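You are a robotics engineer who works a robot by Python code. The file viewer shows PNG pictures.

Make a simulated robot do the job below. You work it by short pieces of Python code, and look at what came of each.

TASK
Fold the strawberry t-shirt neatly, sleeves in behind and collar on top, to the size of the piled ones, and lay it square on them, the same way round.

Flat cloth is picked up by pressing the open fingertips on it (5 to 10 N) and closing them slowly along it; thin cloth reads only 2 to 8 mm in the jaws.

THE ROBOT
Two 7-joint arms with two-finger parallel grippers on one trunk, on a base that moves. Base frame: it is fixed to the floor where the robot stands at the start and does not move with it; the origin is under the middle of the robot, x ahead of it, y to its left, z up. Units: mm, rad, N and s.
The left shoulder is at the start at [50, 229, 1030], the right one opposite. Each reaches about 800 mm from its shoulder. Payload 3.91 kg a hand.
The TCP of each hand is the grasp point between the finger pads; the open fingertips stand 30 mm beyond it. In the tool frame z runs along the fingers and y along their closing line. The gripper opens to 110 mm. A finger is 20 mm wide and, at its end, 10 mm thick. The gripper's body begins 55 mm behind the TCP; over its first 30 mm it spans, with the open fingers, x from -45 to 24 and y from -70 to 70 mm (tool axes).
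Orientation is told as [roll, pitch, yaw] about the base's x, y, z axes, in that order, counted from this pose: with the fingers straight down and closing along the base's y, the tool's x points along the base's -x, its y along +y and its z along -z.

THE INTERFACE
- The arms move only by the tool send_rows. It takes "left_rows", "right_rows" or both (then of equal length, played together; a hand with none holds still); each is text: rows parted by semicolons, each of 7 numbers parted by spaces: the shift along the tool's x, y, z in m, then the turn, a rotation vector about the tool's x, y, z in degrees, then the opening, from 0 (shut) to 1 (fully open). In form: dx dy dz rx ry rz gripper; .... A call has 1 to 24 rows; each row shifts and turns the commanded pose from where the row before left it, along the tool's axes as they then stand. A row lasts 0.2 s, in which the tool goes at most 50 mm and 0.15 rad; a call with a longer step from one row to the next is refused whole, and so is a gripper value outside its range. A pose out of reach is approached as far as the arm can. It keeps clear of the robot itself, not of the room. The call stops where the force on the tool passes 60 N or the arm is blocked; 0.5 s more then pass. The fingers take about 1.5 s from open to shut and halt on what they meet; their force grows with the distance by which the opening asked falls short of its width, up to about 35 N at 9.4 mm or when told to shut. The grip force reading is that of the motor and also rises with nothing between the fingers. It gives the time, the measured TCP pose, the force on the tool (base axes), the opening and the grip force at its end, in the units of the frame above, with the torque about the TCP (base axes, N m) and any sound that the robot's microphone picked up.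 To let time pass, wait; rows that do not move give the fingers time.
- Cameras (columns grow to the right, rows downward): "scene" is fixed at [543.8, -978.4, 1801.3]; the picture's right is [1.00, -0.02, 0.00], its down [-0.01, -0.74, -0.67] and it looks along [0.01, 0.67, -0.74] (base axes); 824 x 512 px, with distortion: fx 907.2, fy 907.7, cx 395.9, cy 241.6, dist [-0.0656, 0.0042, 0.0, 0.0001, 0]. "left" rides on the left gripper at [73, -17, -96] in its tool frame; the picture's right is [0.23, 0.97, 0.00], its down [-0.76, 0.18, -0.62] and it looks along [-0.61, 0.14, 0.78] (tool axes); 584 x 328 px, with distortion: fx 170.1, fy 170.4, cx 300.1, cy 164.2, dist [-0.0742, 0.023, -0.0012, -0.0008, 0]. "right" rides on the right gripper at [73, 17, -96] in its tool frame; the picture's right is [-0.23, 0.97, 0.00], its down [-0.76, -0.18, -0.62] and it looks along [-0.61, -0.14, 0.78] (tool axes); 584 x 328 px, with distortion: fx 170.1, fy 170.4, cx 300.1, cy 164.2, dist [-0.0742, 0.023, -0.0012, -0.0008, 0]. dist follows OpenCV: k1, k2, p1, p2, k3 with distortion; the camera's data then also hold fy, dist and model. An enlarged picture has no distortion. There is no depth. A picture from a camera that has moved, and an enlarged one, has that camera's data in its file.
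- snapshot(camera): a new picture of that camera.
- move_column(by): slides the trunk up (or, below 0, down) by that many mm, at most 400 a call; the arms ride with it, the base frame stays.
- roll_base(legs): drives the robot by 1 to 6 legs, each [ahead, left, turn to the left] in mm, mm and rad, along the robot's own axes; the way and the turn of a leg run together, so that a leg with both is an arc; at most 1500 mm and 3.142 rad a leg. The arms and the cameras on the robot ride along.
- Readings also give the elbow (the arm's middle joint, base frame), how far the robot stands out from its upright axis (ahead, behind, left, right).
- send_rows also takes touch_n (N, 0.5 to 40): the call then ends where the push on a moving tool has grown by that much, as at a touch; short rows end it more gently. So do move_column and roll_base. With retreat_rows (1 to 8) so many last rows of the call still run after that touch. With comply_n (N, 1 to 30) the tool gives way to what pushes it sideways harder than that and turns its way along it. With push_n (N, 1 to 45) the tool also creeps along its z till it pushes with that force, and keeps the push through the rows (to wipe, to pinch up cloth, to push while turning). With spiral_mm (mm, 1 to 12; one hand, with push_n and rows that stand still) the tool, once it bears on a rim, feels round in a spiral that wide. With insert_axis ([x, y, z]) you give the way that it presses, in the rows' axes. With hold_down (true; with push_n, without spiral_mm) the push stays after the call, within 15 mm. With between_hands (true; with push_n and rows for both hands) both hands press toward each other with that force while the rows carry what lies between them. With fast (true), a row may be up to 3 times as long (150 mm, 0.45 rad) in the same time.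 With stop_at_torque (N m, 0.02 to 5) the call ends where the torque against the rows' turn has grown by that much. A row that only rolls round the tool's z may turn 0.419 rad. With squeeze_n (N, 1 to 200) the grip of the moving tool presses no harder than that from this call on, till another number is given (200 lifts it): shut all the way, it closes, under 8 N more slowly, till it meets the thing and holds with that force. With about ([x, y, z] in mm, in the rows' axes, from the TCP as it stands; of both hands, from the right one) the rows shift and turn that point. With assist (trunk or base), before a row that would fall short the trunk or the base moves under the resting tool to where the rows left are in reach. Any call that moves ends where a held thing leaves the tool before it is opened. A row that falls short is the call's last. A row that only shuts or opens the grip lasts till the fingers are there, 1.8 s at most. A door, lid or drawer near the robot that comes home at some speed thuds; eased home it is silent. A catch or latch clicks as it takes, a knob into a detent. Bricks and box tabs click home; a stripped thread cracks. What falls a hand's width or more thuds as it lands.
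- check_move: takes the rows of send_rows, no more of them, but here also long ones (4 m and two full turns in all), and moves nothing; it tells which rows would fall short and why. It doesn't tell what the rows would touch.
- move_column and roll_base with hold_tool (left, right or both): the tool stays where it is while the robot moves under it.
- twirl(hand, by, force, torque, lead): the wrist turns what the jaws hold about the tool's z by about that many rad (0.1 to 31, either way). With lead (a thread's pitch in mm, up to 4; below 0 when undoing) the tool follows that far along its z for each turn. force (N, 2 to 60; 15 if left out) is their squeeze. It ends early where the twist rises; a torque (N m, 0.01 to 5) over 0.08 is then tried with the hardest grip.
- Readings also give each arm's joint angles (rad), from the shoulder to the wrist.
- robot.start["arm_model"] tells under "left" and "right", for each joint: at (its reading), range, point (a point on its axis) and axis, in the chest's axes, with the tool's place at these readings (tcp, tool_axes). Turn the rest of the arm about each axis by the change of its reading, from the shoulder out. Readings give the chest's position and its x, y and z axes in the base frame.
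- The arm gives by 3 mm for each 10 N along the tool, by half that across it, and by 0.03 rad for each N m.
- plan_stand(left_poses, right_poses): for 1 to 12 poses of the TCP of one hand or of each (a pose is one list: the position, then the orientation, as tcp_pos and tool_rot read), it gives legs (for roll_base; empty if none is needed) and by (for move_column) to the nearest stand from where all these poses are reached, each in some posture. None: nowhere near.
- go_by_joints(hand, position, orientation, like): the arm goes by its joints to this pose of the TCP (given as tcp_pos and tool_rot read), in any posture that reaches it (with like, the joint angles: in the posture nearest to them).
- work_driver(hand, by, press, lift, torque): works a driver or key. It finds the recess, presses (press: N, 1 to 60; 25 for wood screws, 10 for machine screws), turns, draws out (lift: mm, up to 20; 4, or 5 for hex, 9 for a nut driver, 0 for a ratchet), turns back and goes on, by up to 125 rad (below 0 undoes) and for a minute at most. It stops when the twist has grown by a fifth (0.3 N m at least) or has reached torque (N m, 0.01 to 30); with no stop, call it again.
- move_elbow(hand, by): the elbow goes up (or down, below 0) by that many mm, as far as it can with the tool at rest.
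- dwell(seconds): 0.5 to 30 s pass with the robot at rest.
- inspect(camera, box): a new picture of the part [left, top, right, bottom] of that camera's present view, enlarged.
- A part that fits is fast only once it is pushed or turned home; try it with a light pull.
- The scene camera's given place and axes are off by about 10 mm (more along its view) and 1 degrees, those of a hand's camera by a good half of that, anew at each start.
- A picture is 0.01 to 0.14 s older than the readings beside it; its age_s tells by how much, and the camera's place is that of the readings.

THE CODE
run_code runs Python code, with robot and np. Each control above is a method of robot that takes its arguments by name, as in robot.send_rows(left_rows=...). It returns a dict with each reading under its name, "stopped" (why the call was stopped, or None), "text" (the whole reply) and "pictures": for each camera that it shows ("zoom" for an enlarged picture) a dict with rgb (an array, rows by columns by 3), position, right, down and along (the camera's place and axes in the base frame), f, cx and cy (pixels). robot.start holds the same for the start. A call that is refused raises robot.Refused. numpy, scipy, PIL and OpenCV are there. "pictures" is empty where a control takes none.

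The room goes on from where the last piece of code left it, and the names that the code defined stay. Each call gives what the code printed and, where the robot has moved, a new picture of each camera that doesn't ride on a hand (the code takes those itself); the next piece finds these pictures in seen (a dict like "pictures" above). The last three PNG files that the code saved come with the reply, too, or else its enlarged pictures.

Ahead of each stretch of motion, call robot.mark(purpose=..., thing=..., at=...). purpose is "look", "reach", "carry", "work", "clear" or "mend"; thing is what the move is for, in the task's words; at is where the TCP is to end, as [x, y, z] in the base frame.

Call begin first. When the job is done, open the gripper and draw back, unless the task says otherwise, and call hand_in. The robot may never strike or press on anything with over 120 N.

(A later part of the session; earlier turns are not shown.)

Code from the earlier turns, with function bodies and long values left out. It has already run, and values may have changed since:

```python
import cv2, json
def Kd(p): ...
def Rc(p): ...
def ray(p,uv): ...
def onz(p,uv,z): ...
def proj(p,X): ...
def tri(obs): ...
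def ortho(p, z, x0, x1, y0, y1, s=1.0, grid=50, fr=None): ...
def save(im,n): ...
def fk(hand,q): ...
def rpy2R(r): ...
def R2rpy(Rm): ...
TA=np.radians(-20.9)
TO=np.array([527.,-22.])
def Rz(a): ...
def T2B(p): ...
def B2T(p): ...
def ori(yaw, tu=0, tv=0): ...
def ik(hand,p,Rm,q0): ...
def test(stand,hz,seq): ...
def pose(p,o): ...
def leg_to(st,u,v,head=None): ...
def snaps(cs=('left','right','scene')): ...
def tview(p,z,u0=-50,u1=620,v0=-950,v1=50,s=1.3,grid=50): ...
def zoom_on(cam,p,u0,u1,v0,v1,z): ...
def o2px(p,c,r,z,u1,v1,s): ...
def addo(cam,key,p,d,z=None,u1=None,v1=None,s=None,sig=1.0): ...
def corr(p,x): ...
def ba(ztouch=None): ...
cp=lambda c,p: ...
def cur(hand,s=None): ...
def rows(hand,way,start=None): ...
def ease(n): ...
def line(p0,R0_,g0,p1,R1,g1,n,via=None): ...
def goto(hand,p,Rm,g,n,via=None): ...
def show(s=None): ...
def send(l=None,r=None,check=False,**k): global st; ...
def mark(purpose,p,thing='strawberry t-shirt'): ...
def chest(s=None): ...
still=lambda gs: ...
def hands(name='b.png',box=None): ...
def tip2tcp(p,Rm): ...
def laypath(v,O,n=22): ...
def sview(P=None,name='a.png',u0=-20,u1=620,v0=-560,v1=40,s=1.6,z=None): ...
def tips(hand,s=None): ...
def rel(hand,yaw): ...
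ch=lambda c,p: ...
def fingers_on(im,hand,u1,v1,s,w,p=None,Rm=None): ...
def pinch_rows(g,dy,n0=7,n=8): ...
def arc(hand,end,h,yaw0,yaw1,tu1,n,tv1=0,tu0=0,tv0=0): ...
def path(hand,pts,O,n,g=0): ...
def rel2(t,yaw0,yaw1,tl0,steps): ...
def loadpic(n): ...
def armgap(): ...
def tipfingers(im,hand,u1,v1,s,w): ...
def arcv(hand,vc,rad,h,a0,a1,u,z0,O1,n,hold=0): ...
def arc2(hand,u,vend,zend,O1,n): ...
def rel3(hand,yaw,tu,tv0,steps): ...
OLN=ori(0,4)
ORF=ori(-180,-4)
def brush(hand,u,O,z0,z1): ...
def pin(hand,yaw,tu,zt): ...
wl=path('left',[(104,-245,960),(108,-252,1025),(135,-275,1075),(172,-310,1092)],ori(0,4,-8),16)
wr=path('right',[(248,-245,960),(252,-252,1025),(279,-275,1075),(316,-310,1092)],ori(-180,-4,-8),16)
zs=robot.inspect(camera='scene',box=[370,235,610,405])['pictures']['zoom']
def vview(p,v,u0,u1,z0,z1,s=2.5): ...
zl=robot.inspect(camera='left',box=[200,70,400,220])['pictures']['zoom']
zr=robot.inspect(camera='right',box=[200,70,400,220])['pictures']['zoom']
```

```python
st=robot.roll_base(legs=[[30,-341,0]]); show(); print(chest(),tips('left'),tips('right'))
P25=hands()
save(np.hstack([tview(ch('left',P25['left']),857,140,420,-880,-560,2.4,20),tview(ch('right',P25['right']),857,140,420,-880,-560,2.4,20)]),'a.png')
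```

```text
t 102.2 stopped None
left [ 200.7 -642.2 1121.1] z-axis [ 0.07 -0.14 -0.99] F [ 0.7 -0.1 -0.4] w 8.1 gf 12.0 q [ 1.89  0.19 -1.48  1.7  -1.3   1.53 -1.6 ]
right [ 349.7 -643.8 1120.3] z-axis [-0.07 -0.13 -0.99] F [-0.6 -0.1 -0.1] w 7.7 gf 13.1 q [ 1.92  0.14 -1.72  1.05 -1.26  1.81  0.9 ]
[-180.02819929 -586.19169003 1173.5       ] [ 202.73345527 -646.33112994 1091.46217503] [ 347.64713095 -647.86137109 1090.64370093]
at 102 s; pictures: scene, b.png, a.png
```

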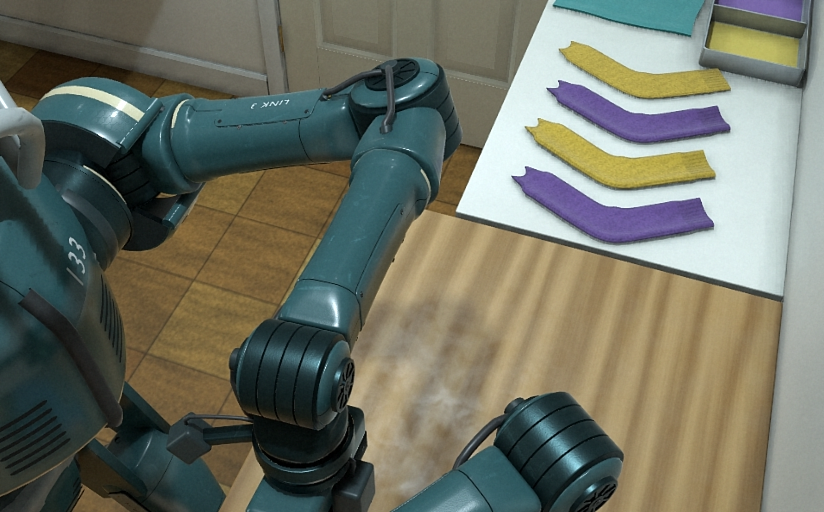

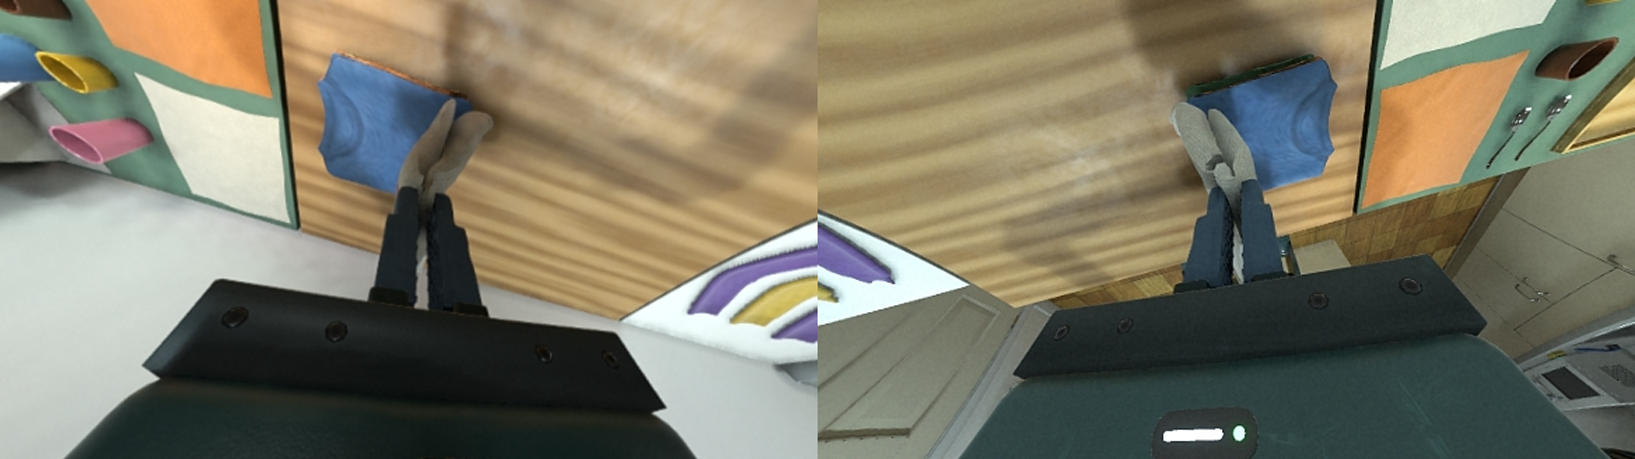

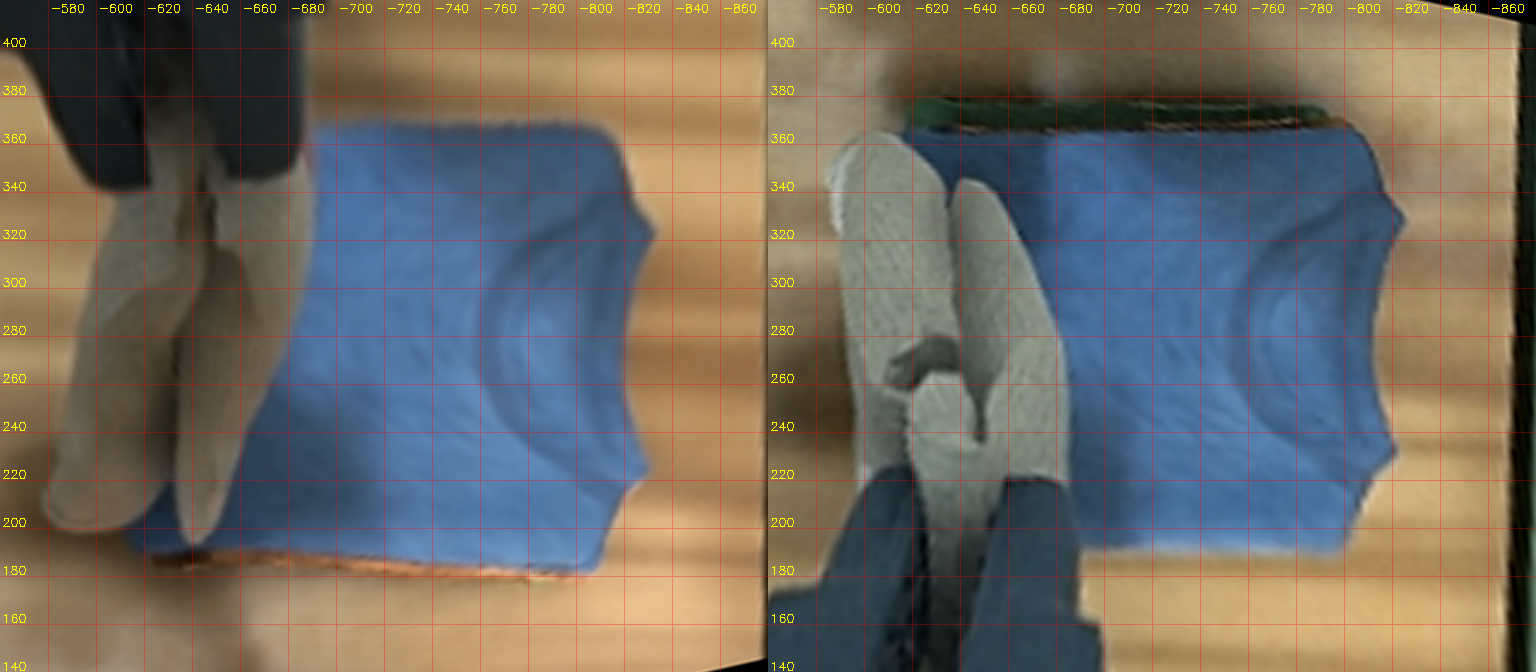

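```python
from scipy.interpolate import PchipInterpolator
def vpath(hand,u,yaw,tu,pts,n):
    t0=tips(hand); zax=cur(hand)[1][:,2]; tv0=np.degrees(np.arctan2(zax[1],-zax[2]))
    P=np.array([[t0[0],t0[1],t0[2],tv0]]+[[u,*p] for p in pts],float)
    s=np.r_[0,np.cumsum(np.linalg.norm(np.diff(P[:,:3],axis=0),axis=1))]; f=PchipInterpolator(s/s[-1],P); w=[]
    for t in ease(n):
        q=f(min(t,1.)); O=ori(yaw,tu,q[3]); w.append((tip2tcp(q[:3],O),O,0))
    return w
A=[(-780,1090,-20),(-860,1080,-27),(-882,1058,-28),(-882,1036,-28)]
B=[(-835,1034,-27),(-790,1031,-26),(-750,1016,-26),(-705,980,-26),(-665,928,-27),(-644,892,-28),(-636,875,-28)]
send(vpath('left',204.5,0,4,A+B,24),vpath('right',349,-180,-4,A+B,24),check=True)
```

```text
every row is in reach
at 103 s; pictures: scene
```

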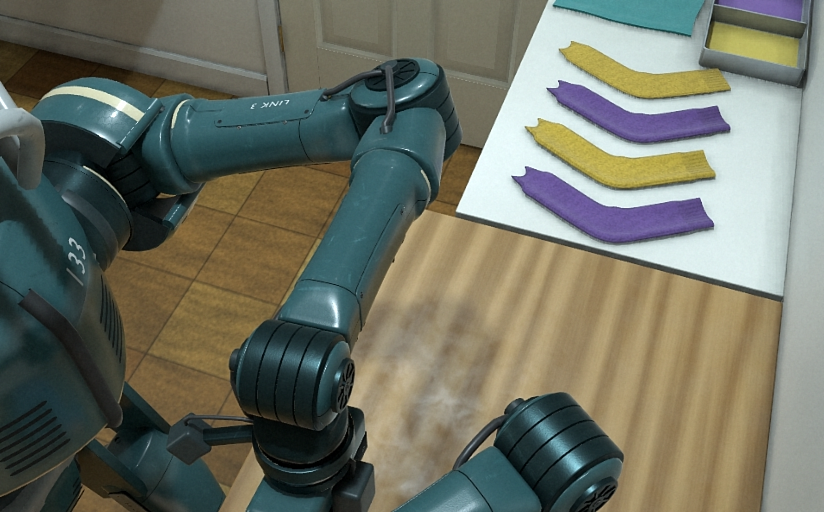

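```python
A=[(-775,1090,-20),(-850,1080,-26),(-873,1060,-27),(-875,1038,-27)]
send(vpath('left',204.5,0,4,A,18),vpath('right',349,-180,-4,A,18)); armgap()
P26=hands(); hands('c.png',[220,50,440,220])
save(np.hstack([tview(ch('left',P26['left']),850,140,420,-940,-620,2.4,20),tview(ch('right',P26['right']),850,140,420,-940,-620,2.4,20)]),'a.png')
```

```text
t 107.3 stopped None
left [ 202.1 -860.8 1064.4] z-axis [ 0.07 -0.45 -0.89] F [ 0.5  0.2 -0.1] w 7.9 gf 11.6 q [ 1.72 -0.34 -1.52  1.18 -1.49  1.15 -1.6 ]
right [ 351.1 -861.2 1064.5] z-axis [-0.07 -0.45 -0.89] F [-0.5 -0.1  0.3] w 7.5 gf 12.2 q [ 2.    0.52 -2.08  1.36 -1.45  1.75  0.72]
["left joints allow a turn about the tool's z of: [1.396, -4.712]", "right joints allow a turn about the tool's z of: [2.269, -3.665]"]
gap 105.0 [ 190. -787. 1210.] [ 249. -862. 1256.] elbows [ 152. -478. 1216.] [ 126. -953. 1280.]
at 108 s; pictures: scene, b.png, c.png, a.png
```

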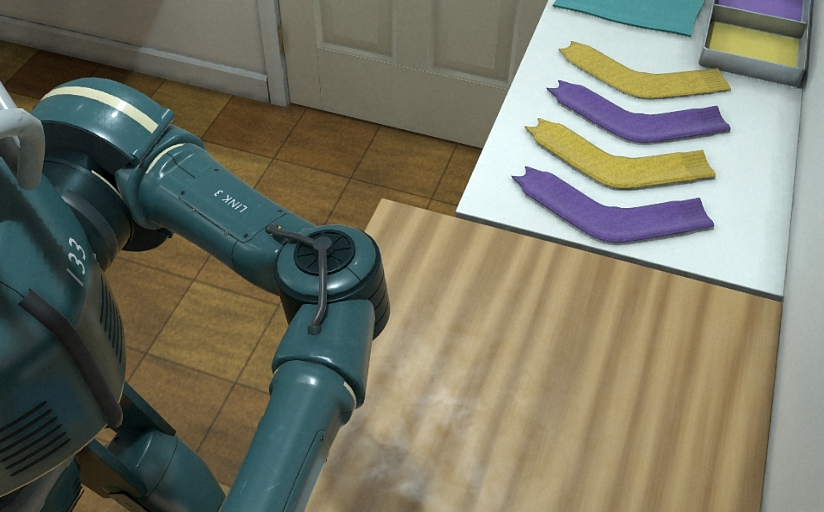

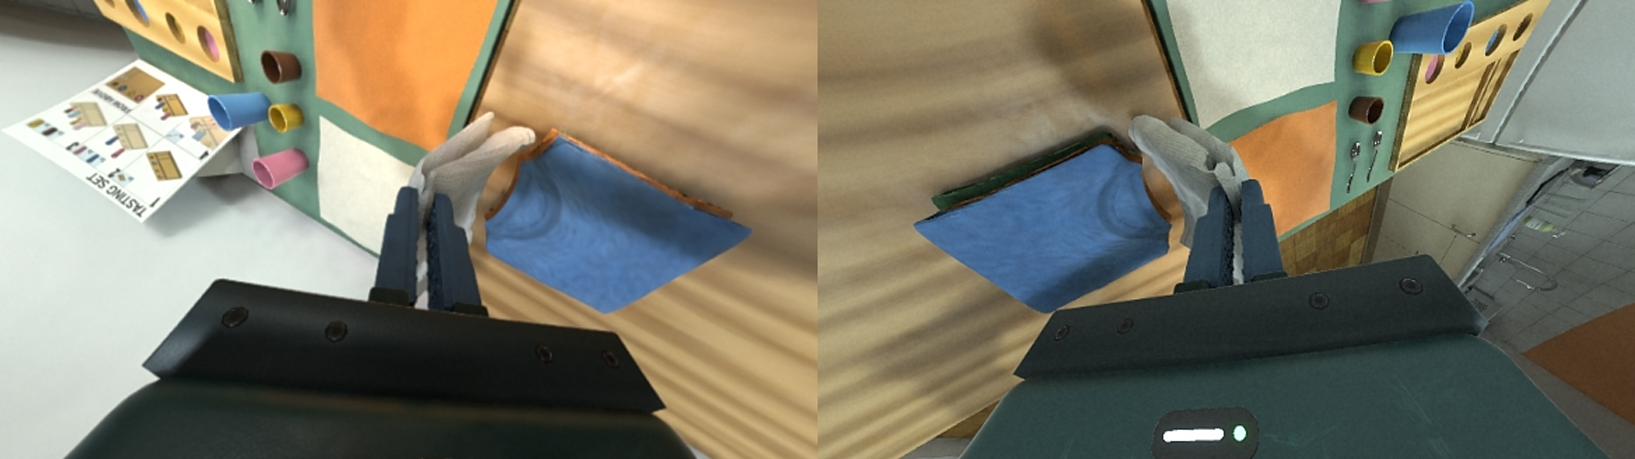

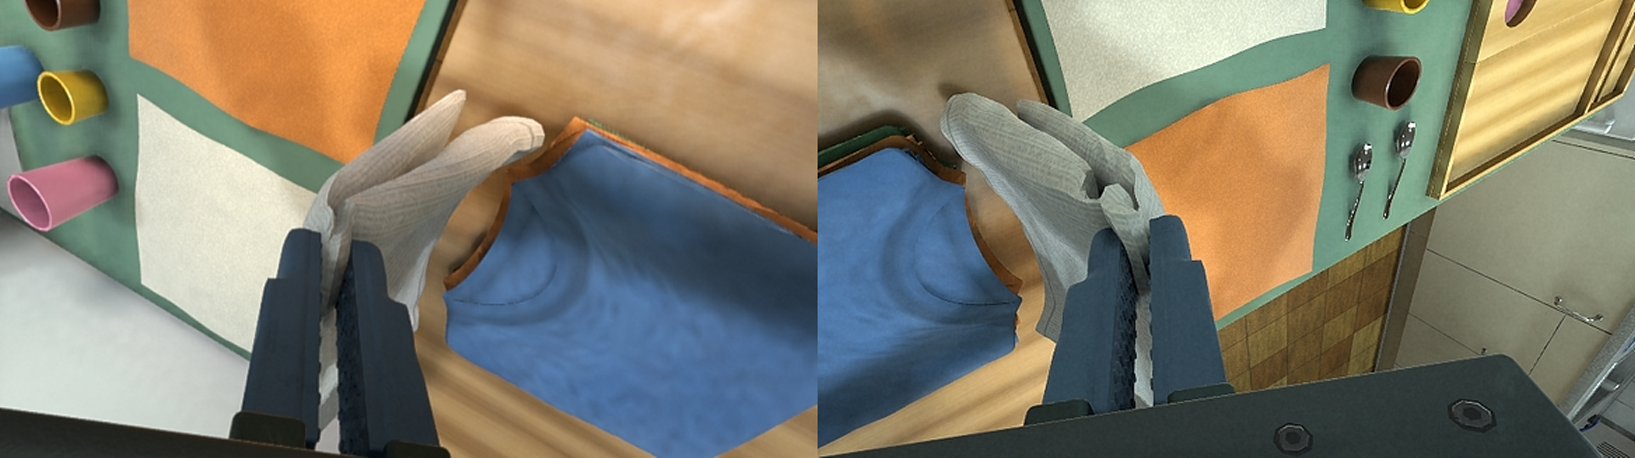

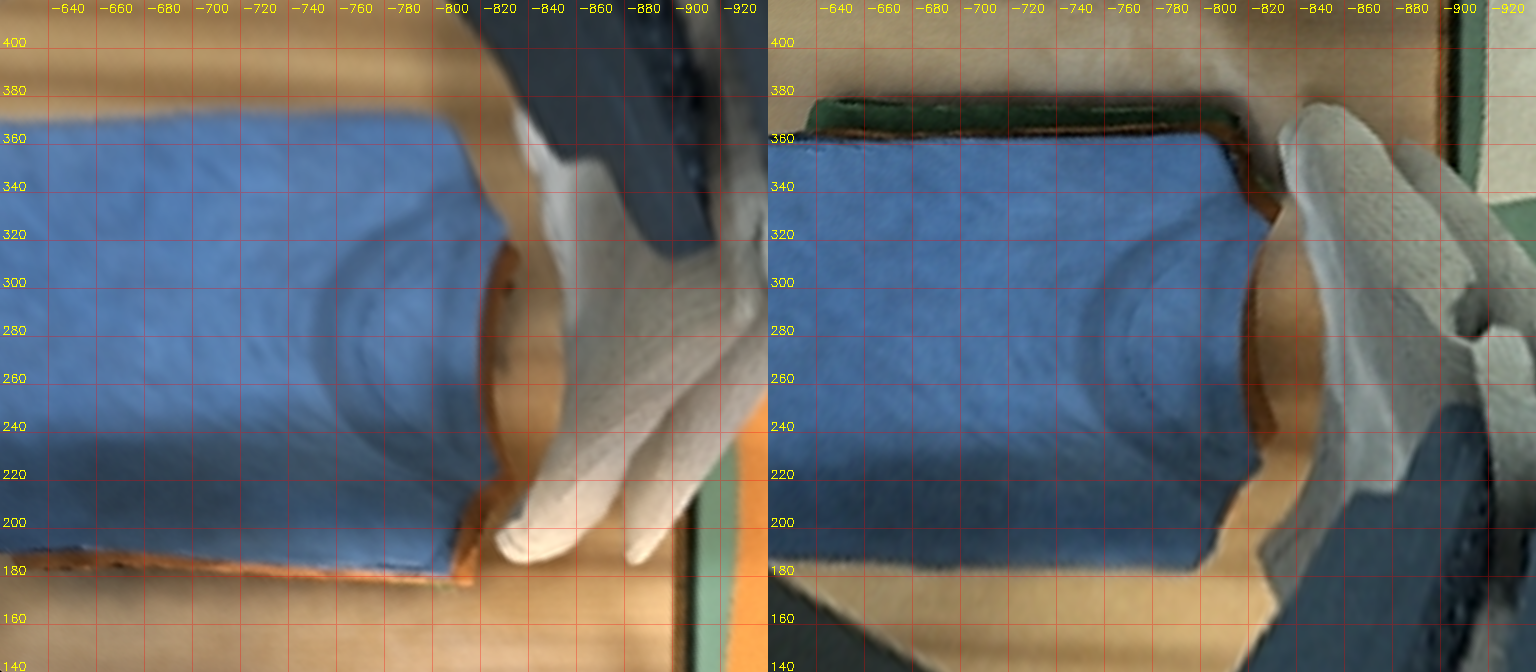

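```python
B=[(-866,1020,-27),(-830,1015,-27),(-790,1011,-26),(-750,998,-26),(-705,966,-26),(-668,921,-27),(-646,891,-28),(-636,876,-28)]
wl=vpath('left',204.5,0,4,B,24); wr=vpath('right',349,-180,-4,B,24)
send(wl,wr,check=True)
send(wl,wr); armgap()
P27=hands(); hands('c.png',[160,60,420,220])
save(np.hstack([tview(ch('left',P27['left']),872,140,420,-880,-560,2.4,20),tview(ch('right',P27['right']),872,140,420,-880,-560,2.4,20)]),'a.png')
```

```text
every row is in reach
t 113.3 stopped None
left [ 202.8 -622.8  903.2] z-axis [ 0.07 -0.48 -0.88] F [ 1.7 -1.4  3. ] w 8.3 gf 12.7 q [ 1.46  0.44 -1.8   1.93 -1.83  0.86 -1.57]
right [ 352.  -623.2  904. ] z-axis [-0.06 -0.47 -0.88] F [-1.1 -1.3  4.6] w 8.1 gf 14.7 q [ 1.58 -0.18 -2.09  0.79 -1.44  1.66  0.95]
["left joints allow a turn about the tool's z of: [1.396, -5.236]", "right joints allow a turn about the tool's z of: [2.094, -3.84]"]
gap 135.0 [ 190. -539. 1058.] [ 291. -614. 1107.] elbows [ 155. -242. 1138.] [ 171. -744. 1167.]
at 114 s; pictures: scene, b.png, c.png, a.png
```

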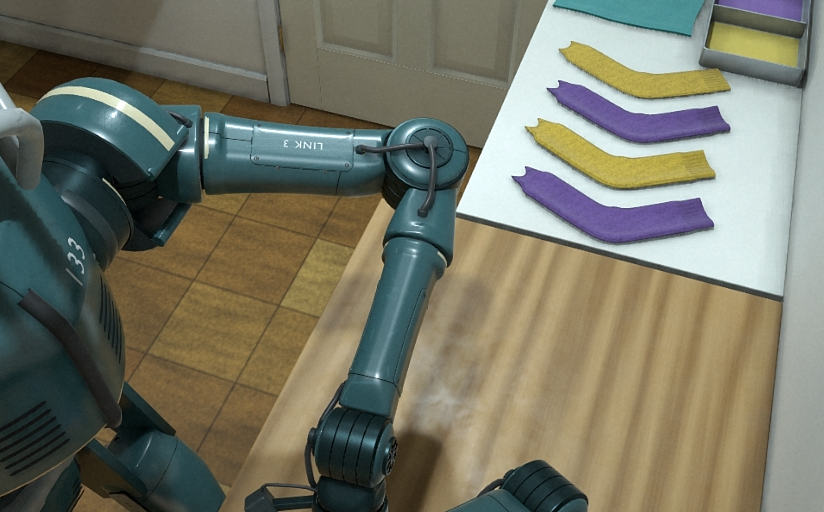

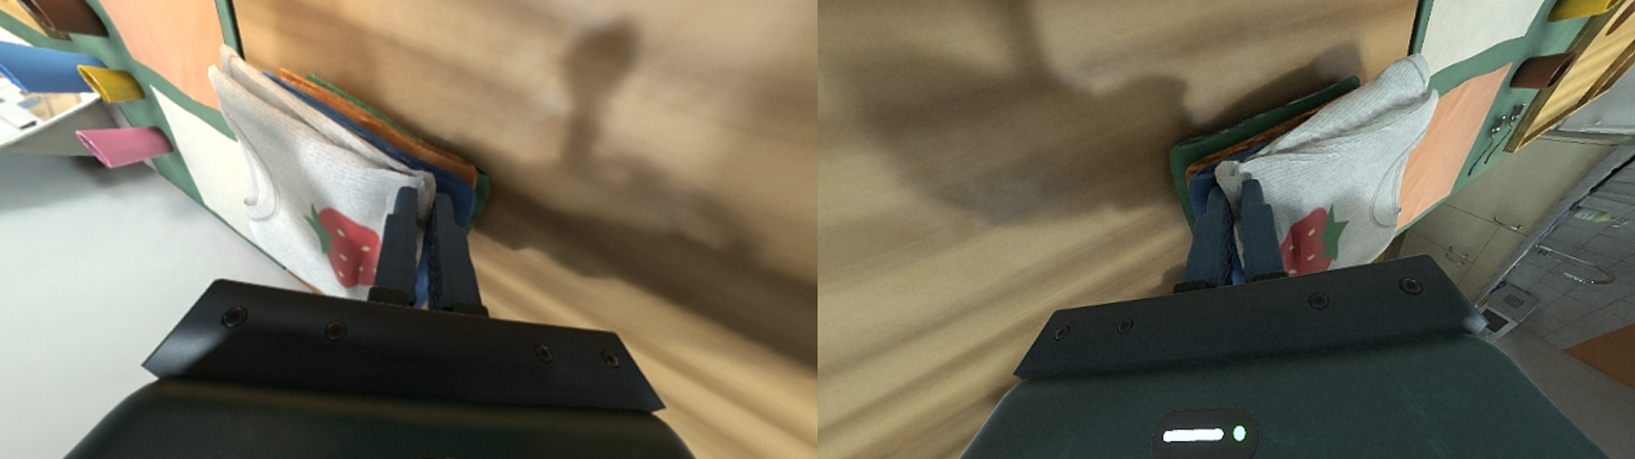

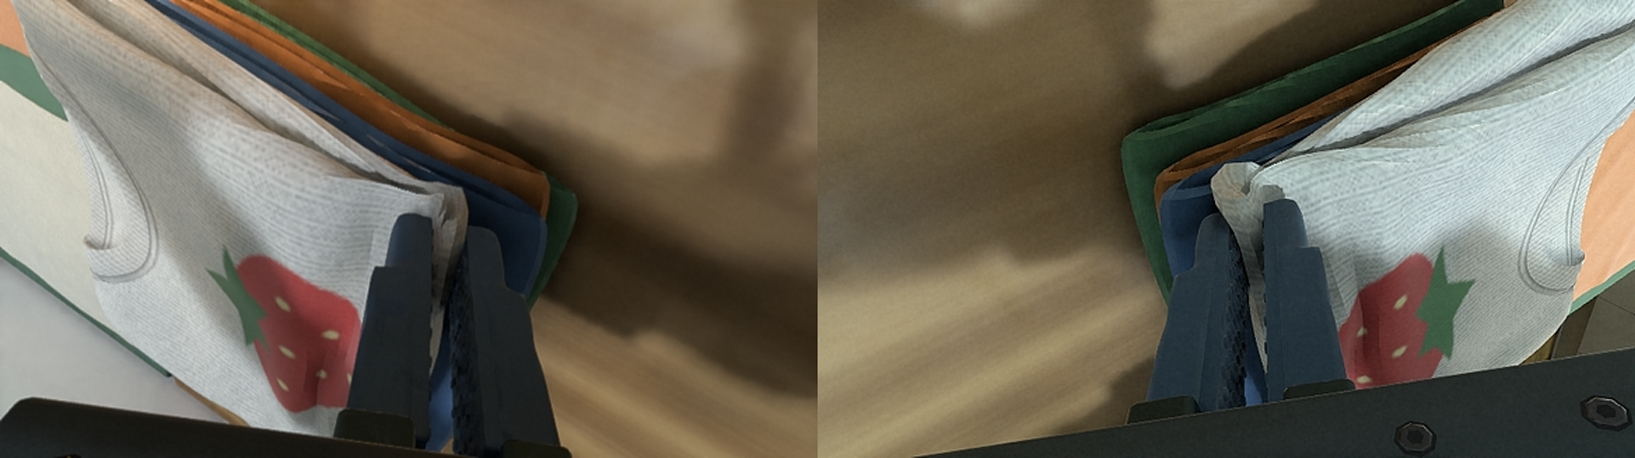

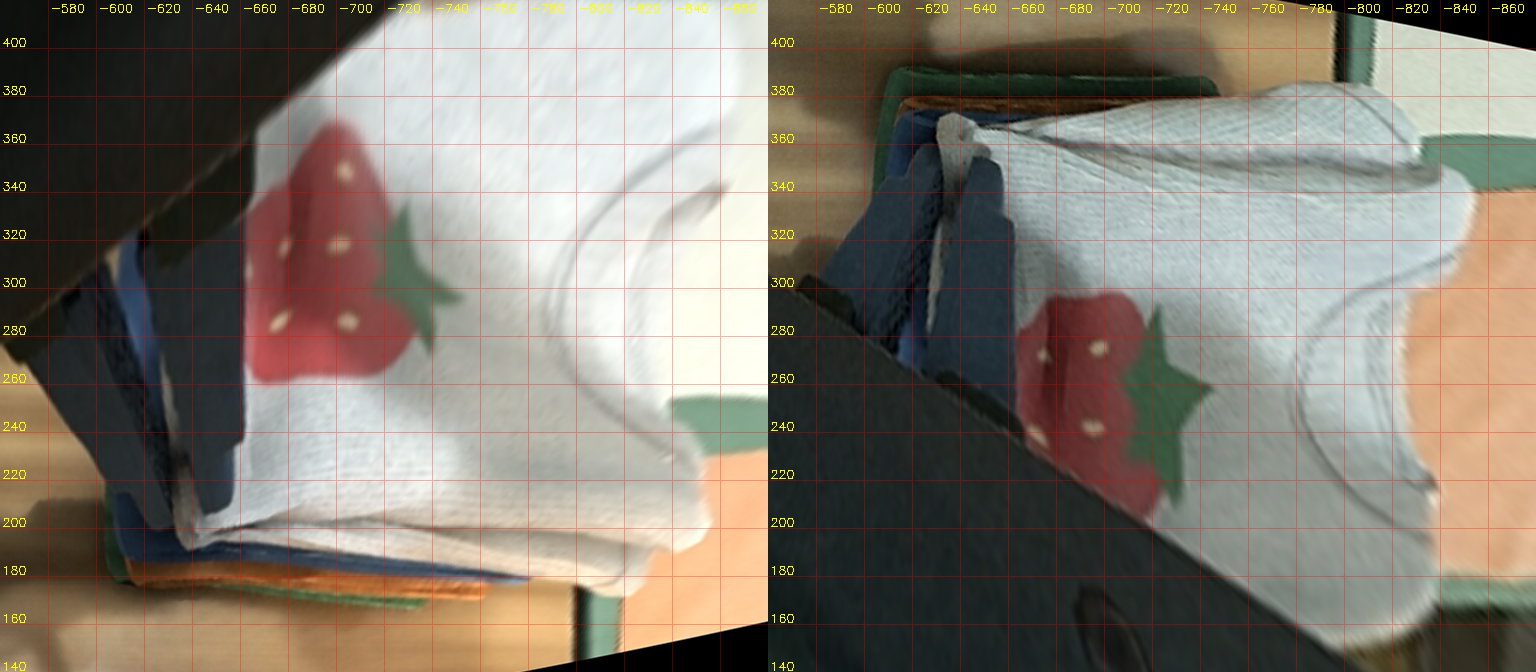

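```python
zl=robot.inspect(camera='left',box=[130,20,330,215])['pictures']['zoom']; zr=robot.inspect(camera='right',box=[260,20,460,215])['pictures']['zoom']
save(cv2.resize(zl['rgb'],None,fx=2.5,fy=2.5,interpolation=cv2.INTER_CUBIC),'a.png'); save(cv2.resize(zr['rgb'],None,fx=2.5,fy=2.5,interpolation=cv2.INTER_CUBIC),'b.png')
```

```text
at 117 s; pictures: a.png, b.png
```

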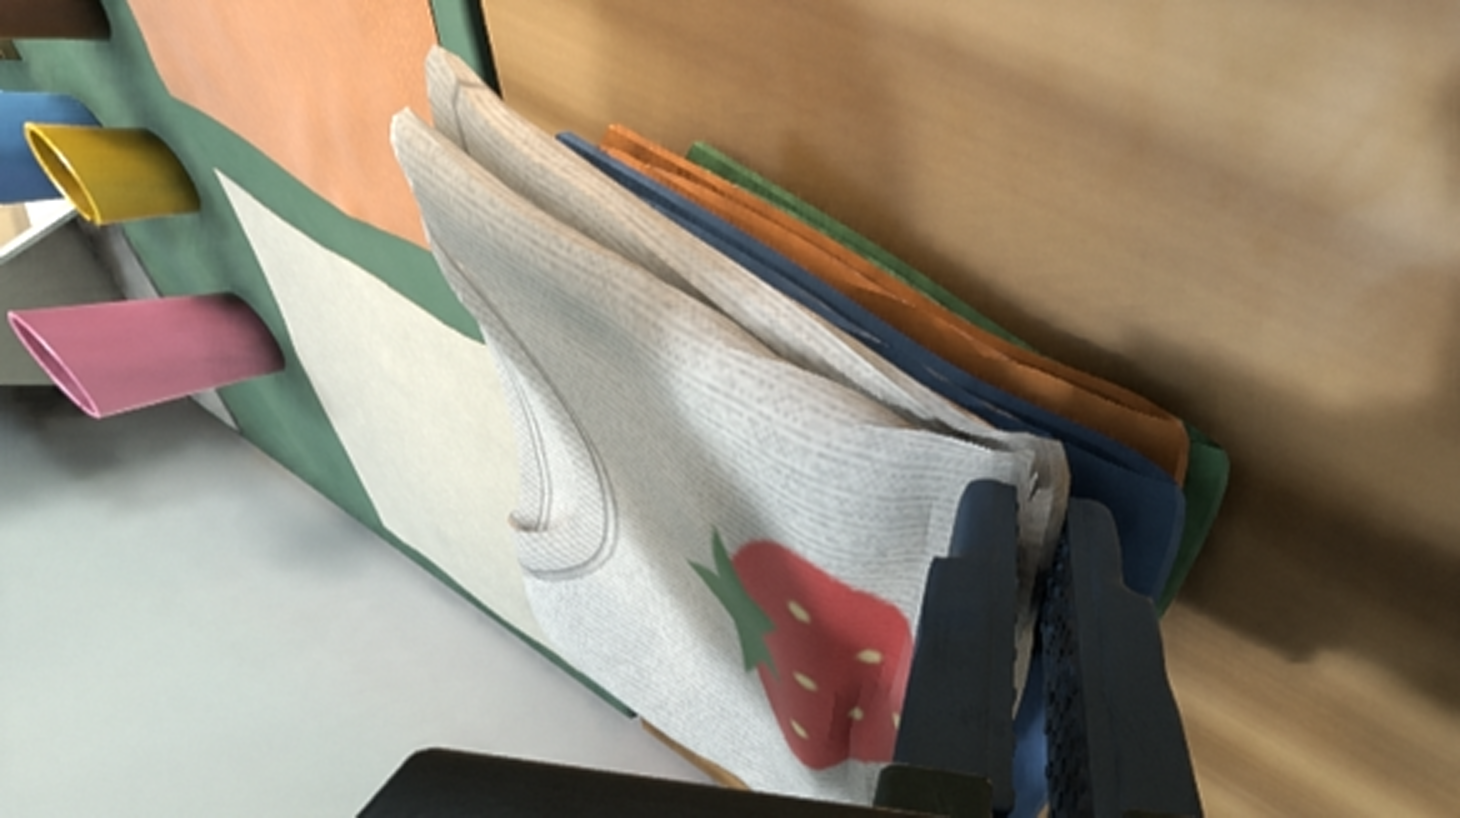

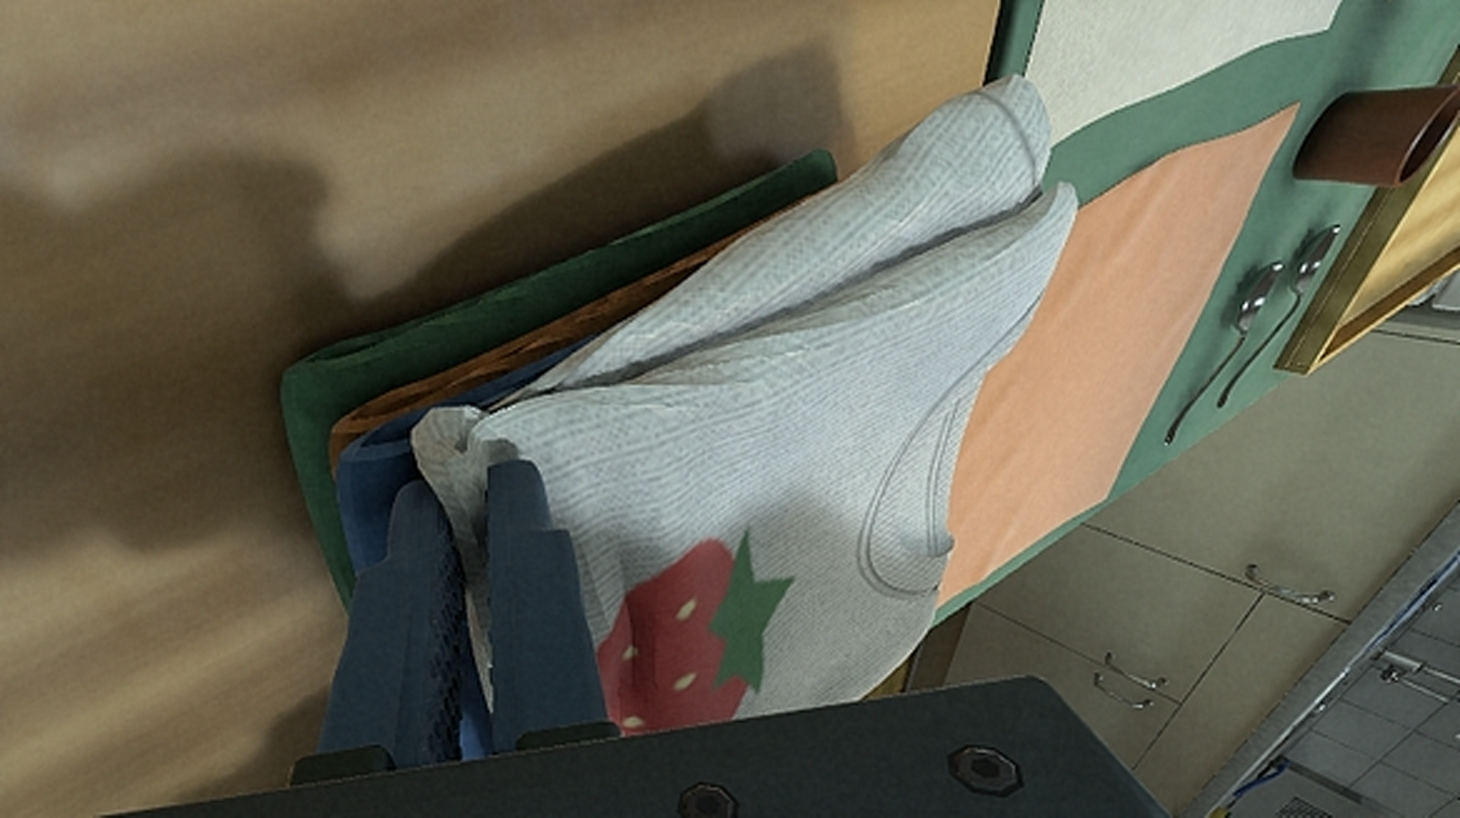

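```python
a_,b_=ch('left',zl),ch('right',zr)
for nm,a,b in [('leaf tip',(690,562),(795,578)),('centre seed',(804,682),(685,683)),('far seed',(798,730),(686,609)),('leaf near',(715,527),(758,693)),('leaf far',(748,672),(748,528)),('far collar seam end',(524,568),(1040,292)),('near collar seam end',(436,245),(940,588))]:
    X,e=tri([(a_,np.array(a)/2.5),(b_,np.array(b)/2.5)]); print(nm,B2T(X).round(1),e)
def atz(q,uv,z): return B2T(onz(q,np.array(uv)/2.5,z)).round(0)
for nm,q,uv in [('hem near',a_,(440,47)),('sh near',a_,(402,110)),('blue near',a_,(560,133)),('hem far',b_,(1015,77)),('sh far',b_,(1068,183)),('blue crease near',a_,(1180,485)),('blue crease far',b_,(345,450))]:
    print(nm,[atz(q,uv,z).tolist() for z in (850,860,870,880,890)])
print(tips('left'),tips('right'))
```

```text
leaf tip [ 274.5 -732.1  885.3] [1.9, 1.8]
centre seed [ 276.9 -677.5  896.7] [2.0, 1.9]
far seed [ 303.2 -680.4  895.3] [1.7, 2.0]
leaf near [ 243.4 -709.8  893.7] [2.8, 2.2]
leaf far [ 307.7 -710.1  886.3] [1.2, 1.4]
far collar seam end [ 330.4 -819.6  888.2] [2.5, 3.5]
near collar seam end [ 214.6 -816.9  884.9] [3.3, 2.1]
hem near [[180.0, -859.0, 850.0], [176.0, -840.0, 860.0], [172.0, -822.0, 870.0], [168.0, -803.0, 880.0], [164.0, -785.0, 890.0]]
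sh near [[203.0, -889.0, 850.0], [198.0, -869.0, 860.0], [192.0, -848.0, 870.0], [187.0, -827.0, 880.0], [181.0, -806.0, 890.0]]
blue near [[188.0, -812.0, 850.0], [183.0, -797.0, 860.0], [179.0, -782.0, 870.0], [174.0, -766.0, 880.0], [170.0, -751.0, 890.0]]
hem far [[376.0, -846.0, 850.0], [380.0, -829.0, 860.0], [383.0, -812.0, 870.0], [387.0, -794.0, 880.0], [391.0, -777.0, 890.0]]
sh far [[335.0, -891.0, 850.0], [341.0, -870.0, 860.0], [348.0, -850.0, 870.0], [355.0, -830.0, 880.0], [361.0, -809.0, 890.0]]
blue crease near [[199.0, -614.0, 850.0], [194.0, -613.0, 860.0], [189.0, -612.0, 870.0], [183.0, -611.0, 880.0], [178.0, -610.0, 890.0]]
blue crease far [[363.0, -621.0, 850.0], [367.0, -619.0, 860.0], [372.0, -618.0, 870.0], [377.0, -616.0, 880.0], [381.0, -614.0, 890.0]]
[ 204.98381987 -637.08905159  876.89776934] [ 350.12200326 -637.4818701   877.66378079]
at 117 s; pictures: none, as the robot has not moved
```

```python
def rel4(hand,yaw,tu,u,steps):
    w=[]
    for du,v,z,tv,gg in steps:
        O=ori(yaw,tu,tv); w.append((tip2tcp((u+du,v,z),O),O,gg))
    return w
drag=[(0,-634,880,-28,0),(0,-630,880,-28,0),(0,-627,880,-28,0)]
op=[(0,-627,882,-28,.14),(0,-625,885,-28,.22),(0,-620,888,-28,.28),(0,-610,893,-26,.32),(0,-601,905,-21,.36),(0,-598,925,-15,.42),(0,-605,950,-8,.5),(0,-625,975,-2,.6),(0,-655,995,0,.7),(0,-685,1005,0,.8),(0,-705,1008,0,.9)]
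send(rel4('left',0,4,205,drag),rel4('right',-180,-4,350,drag))
wl=rel4('left',0,4,205,op); wr=rel4('right',-180,-4,350,op)
for i,(p,Rm,g_) in enumerate(wl): p[0]-=max(0,i-4)*5
send(wl,wr,check=True)
mark('clear',wl[-1][0])
send(wl,wr); armgap()
P28=hands()
Z28={c:zoom_on(c,P28[c],150,400,-860,-570,875) for c in ('left','right')}
save(np.hstack([tview(ch(c,Z28[c]),875,140,420,-880,-560,2.5,20) for c in Z28]),'a.png')
save(np.vstack([cv2.resize(Z28[c]['rgb'],None,fx=2,fy=2,interpolation=cv2.INTER_CUBIC) for c in Z28]),'c.png')
```

```text
t 120.4 stopped None
left [ 203.4 -612.1  905.7] z-axis [ 0.07 -0.46 -0.88] F [ 1.1 -0.7  0.9] w 8.1 gf 11.9 q [ 1.47  0.47 -1.8   1.95 -1.81  0.87 -1.59]
right [ 352.2 -612.9  905.6] z-axis [-0.07 -0.47 -0.88] F [-1.  -1.5  2.6] w 7.9 gf 14.4 q [ 1.57 -0.21 -2.08  0.73 -1.43  1.67  0.92]
["left joints allow a turn about the tool's z of: [1.396, -5.236]", "right joints allow a turn about the tool's z of: [2.094, -3.84]"]
every row is in reach
t 123.1 stopped None
left [ 172.2 -705.5 1037.7] z-axis [ 0.06  0.   -1.  ] F [-0.4  0.   0.1] w 98.9 gf 0.1 q [ 1.84 -0.1  -1.65  1.58 -1.37  1.48 -1.48]
right [ 352.1 -705.7 1036.1] z-axis [-0.07  0.01 -1.  ] F [0.4 0.1 0.1] w 99.1 gf 0.0 q [ 1.83  0.4  -1.83  1.29 -1.24  1.54  0.85]
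["left joints allow a turn about the tool's z of: [1.396, -4.887]", "right joints allow a turn about the tool's z of: [2.443, -3.84]"]
gap 147.0 [ 160. -706. 1227.] [ 264. -810. 1234.] elbows [ 165. -407. 1253.] [ 154. -919. 1243.]
at 123 s; pictures: scene, b.png, a.png, c.png
```

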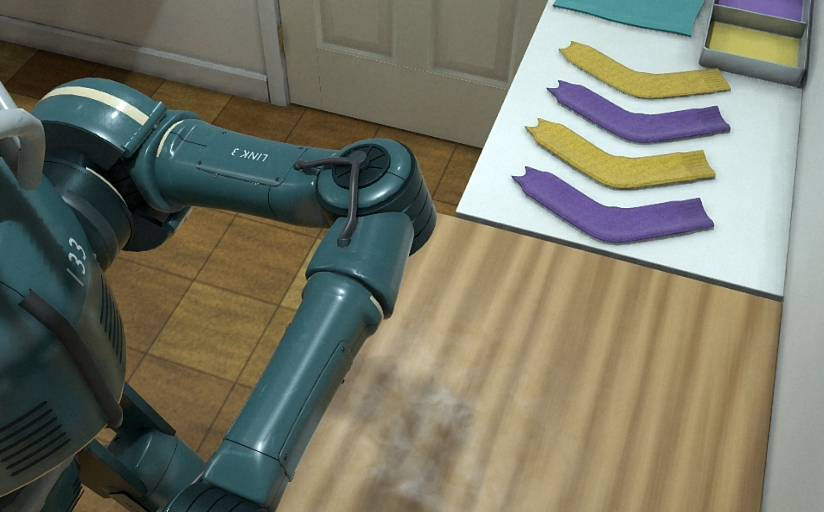

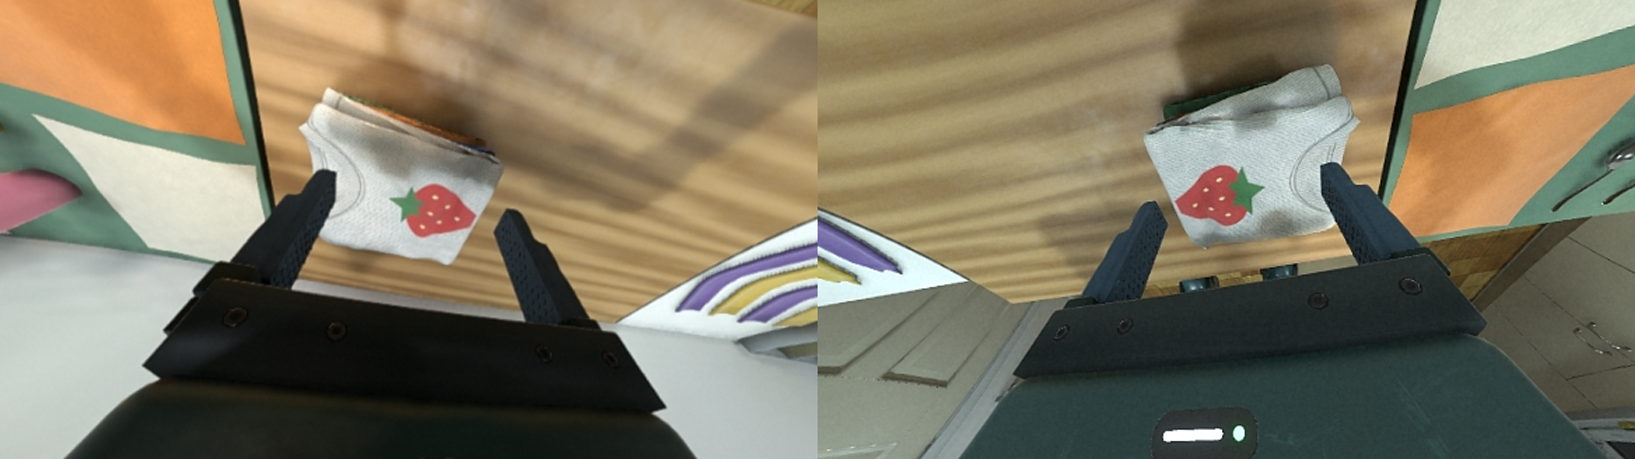

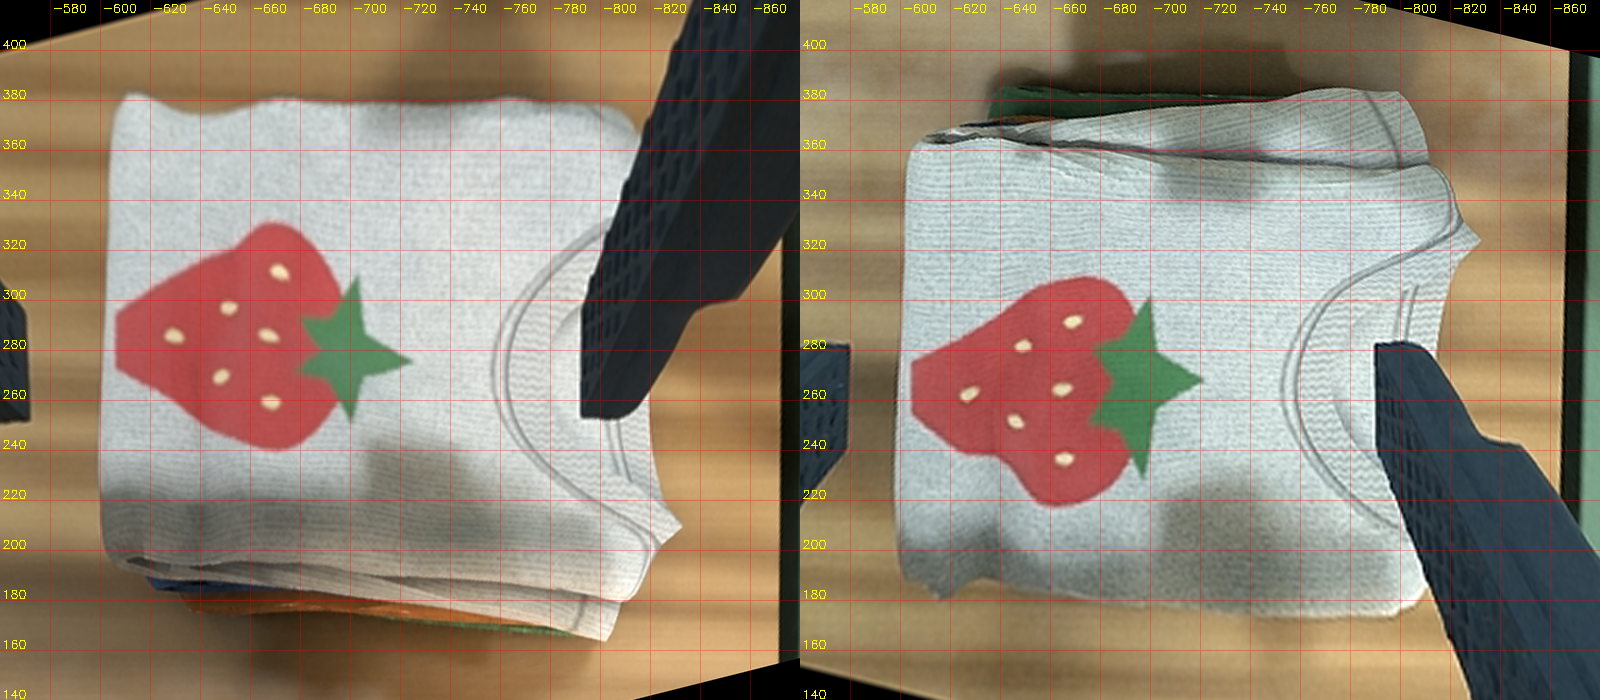

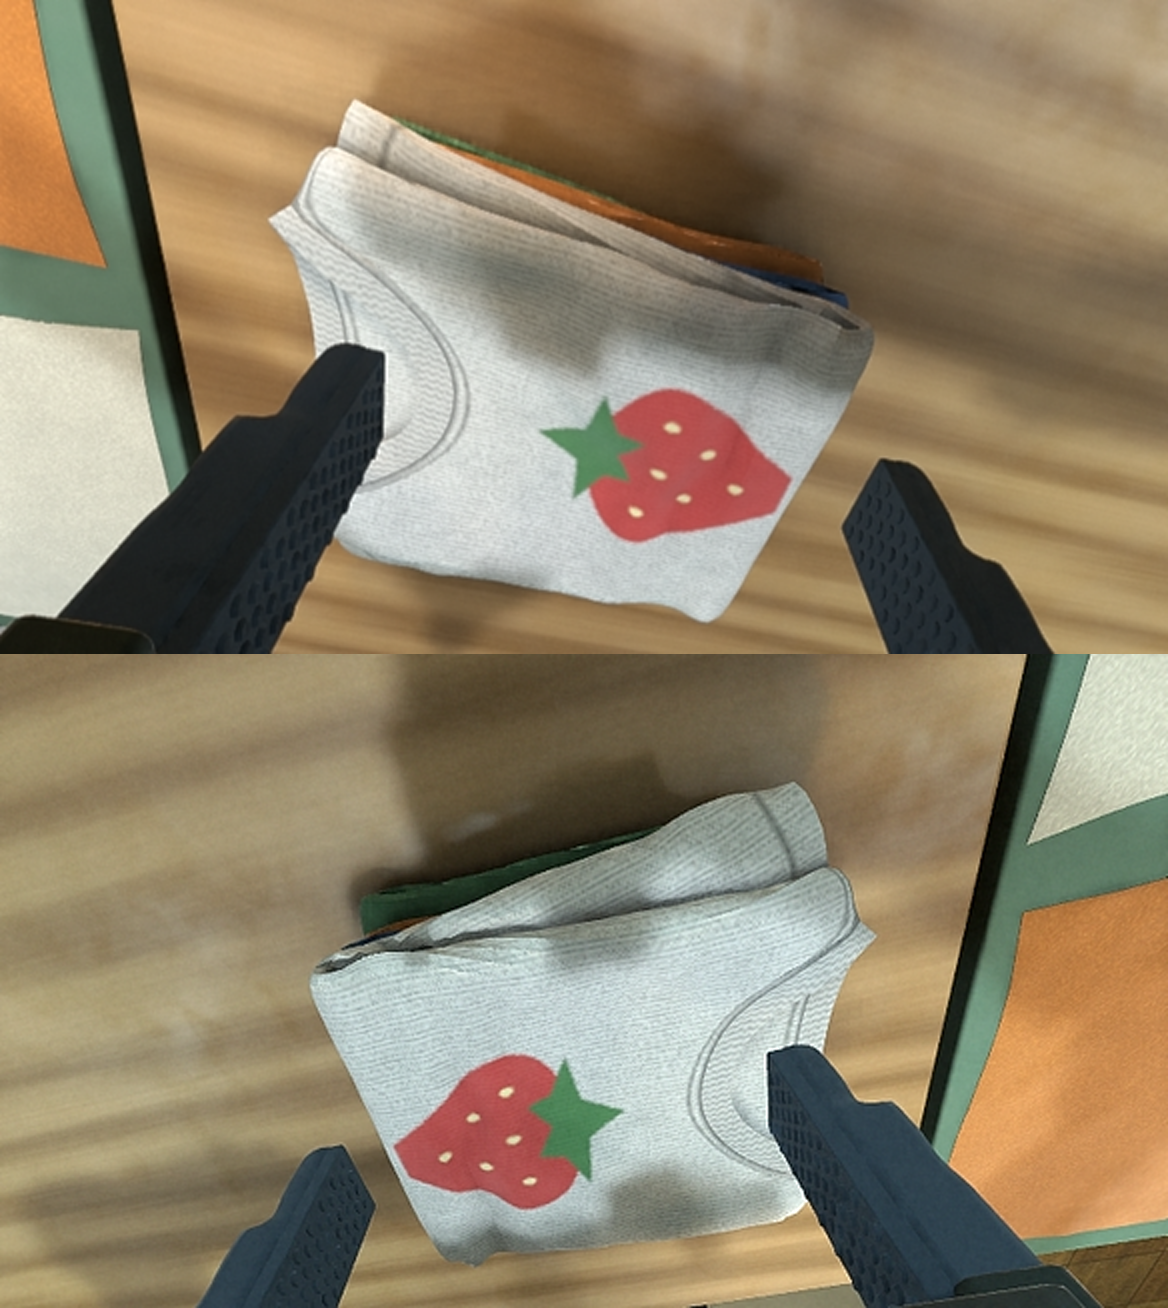

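```python
g=30/110
def tuck(hand,O,u0,u1):
    sg=np.sign(u1-u0)
    w=goto(hand,tip2tcp((u0,-772,848),O),O,g,9,via=tip2tcp((u0-sg*8,-772,960),O))
    w+=[(tip2tcp((u0+(u1-u0)*t,-772,848+20*max(0,(t-0.15)/0.85)),O),O,g) for t in np.linspace(0,1,9)[1:]]
    w+=[(tip2tcp((u1-sg*d,v,z),O),O,gg) for d,v,z,gg in [(0,-772,872,g),(4,-772,880,g),(10,-770,900,.33),(12,-760,935,.5),(10,-740,972,.7),(6,-720,998,.9),(4,-710,1008,1)]]
    return w
wl=tuck('left',OLN,142,170); wr=tuck('right',ORF,400,367)
send(wl,wr,check=True)
mark('work',(367,-772,898),'strawberry t-shirt hem corners')
send(wl,wr); armgap()
P29=hands()
Z29={c:zoom_on(c,P29[c],150,400,-860,-570,875) for c in ('left','right')}
save(np.hstack([tview(ch(c,Z29[c]),872,140,420,-880,-560,2.5,20) for c in Z29]),'a.png')
save(np.vstack([cv2.resize(Z29[c]['rgb'],None,fx=2,fy=2,interpolation=cv2.INTER_CUBIC) for c in Z29]),'c.png')
```

```text
every row is in reach
t 129.1 stopped None
left [ 165.1 -710.1 1037.4] z-axis [ 0.08 -0.   -1.  ] F [-0.3 -0.  -0.1] w 110.0 gf 0.0 q [ 1.85 -0.11 -1.65  1.6  -1.37  1.46 -1.46]
right [ 373.3 -710.2 1037.6] z-axis [-0.07  0.   -1.  ] F [0.3 0.1 0. ] w 110.0 gf 0.1 q [ 1.82  0.36 -1.83  1.17 -1.24  1.56  0.77]
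["left joints allow a turn about the tool's z of: [1.571, -4.887]", "right joints allow a turn about the tool's z of: [2.269, -3.665]"]
gap 155.0 [ 151. -710. 1227.] [ 253. -825. 1235.] elbows [ 164. -411. 1257.] [ 159. -906. 1240.]
at 129 s; pictures: scene, b.png, a.png, c.png
```

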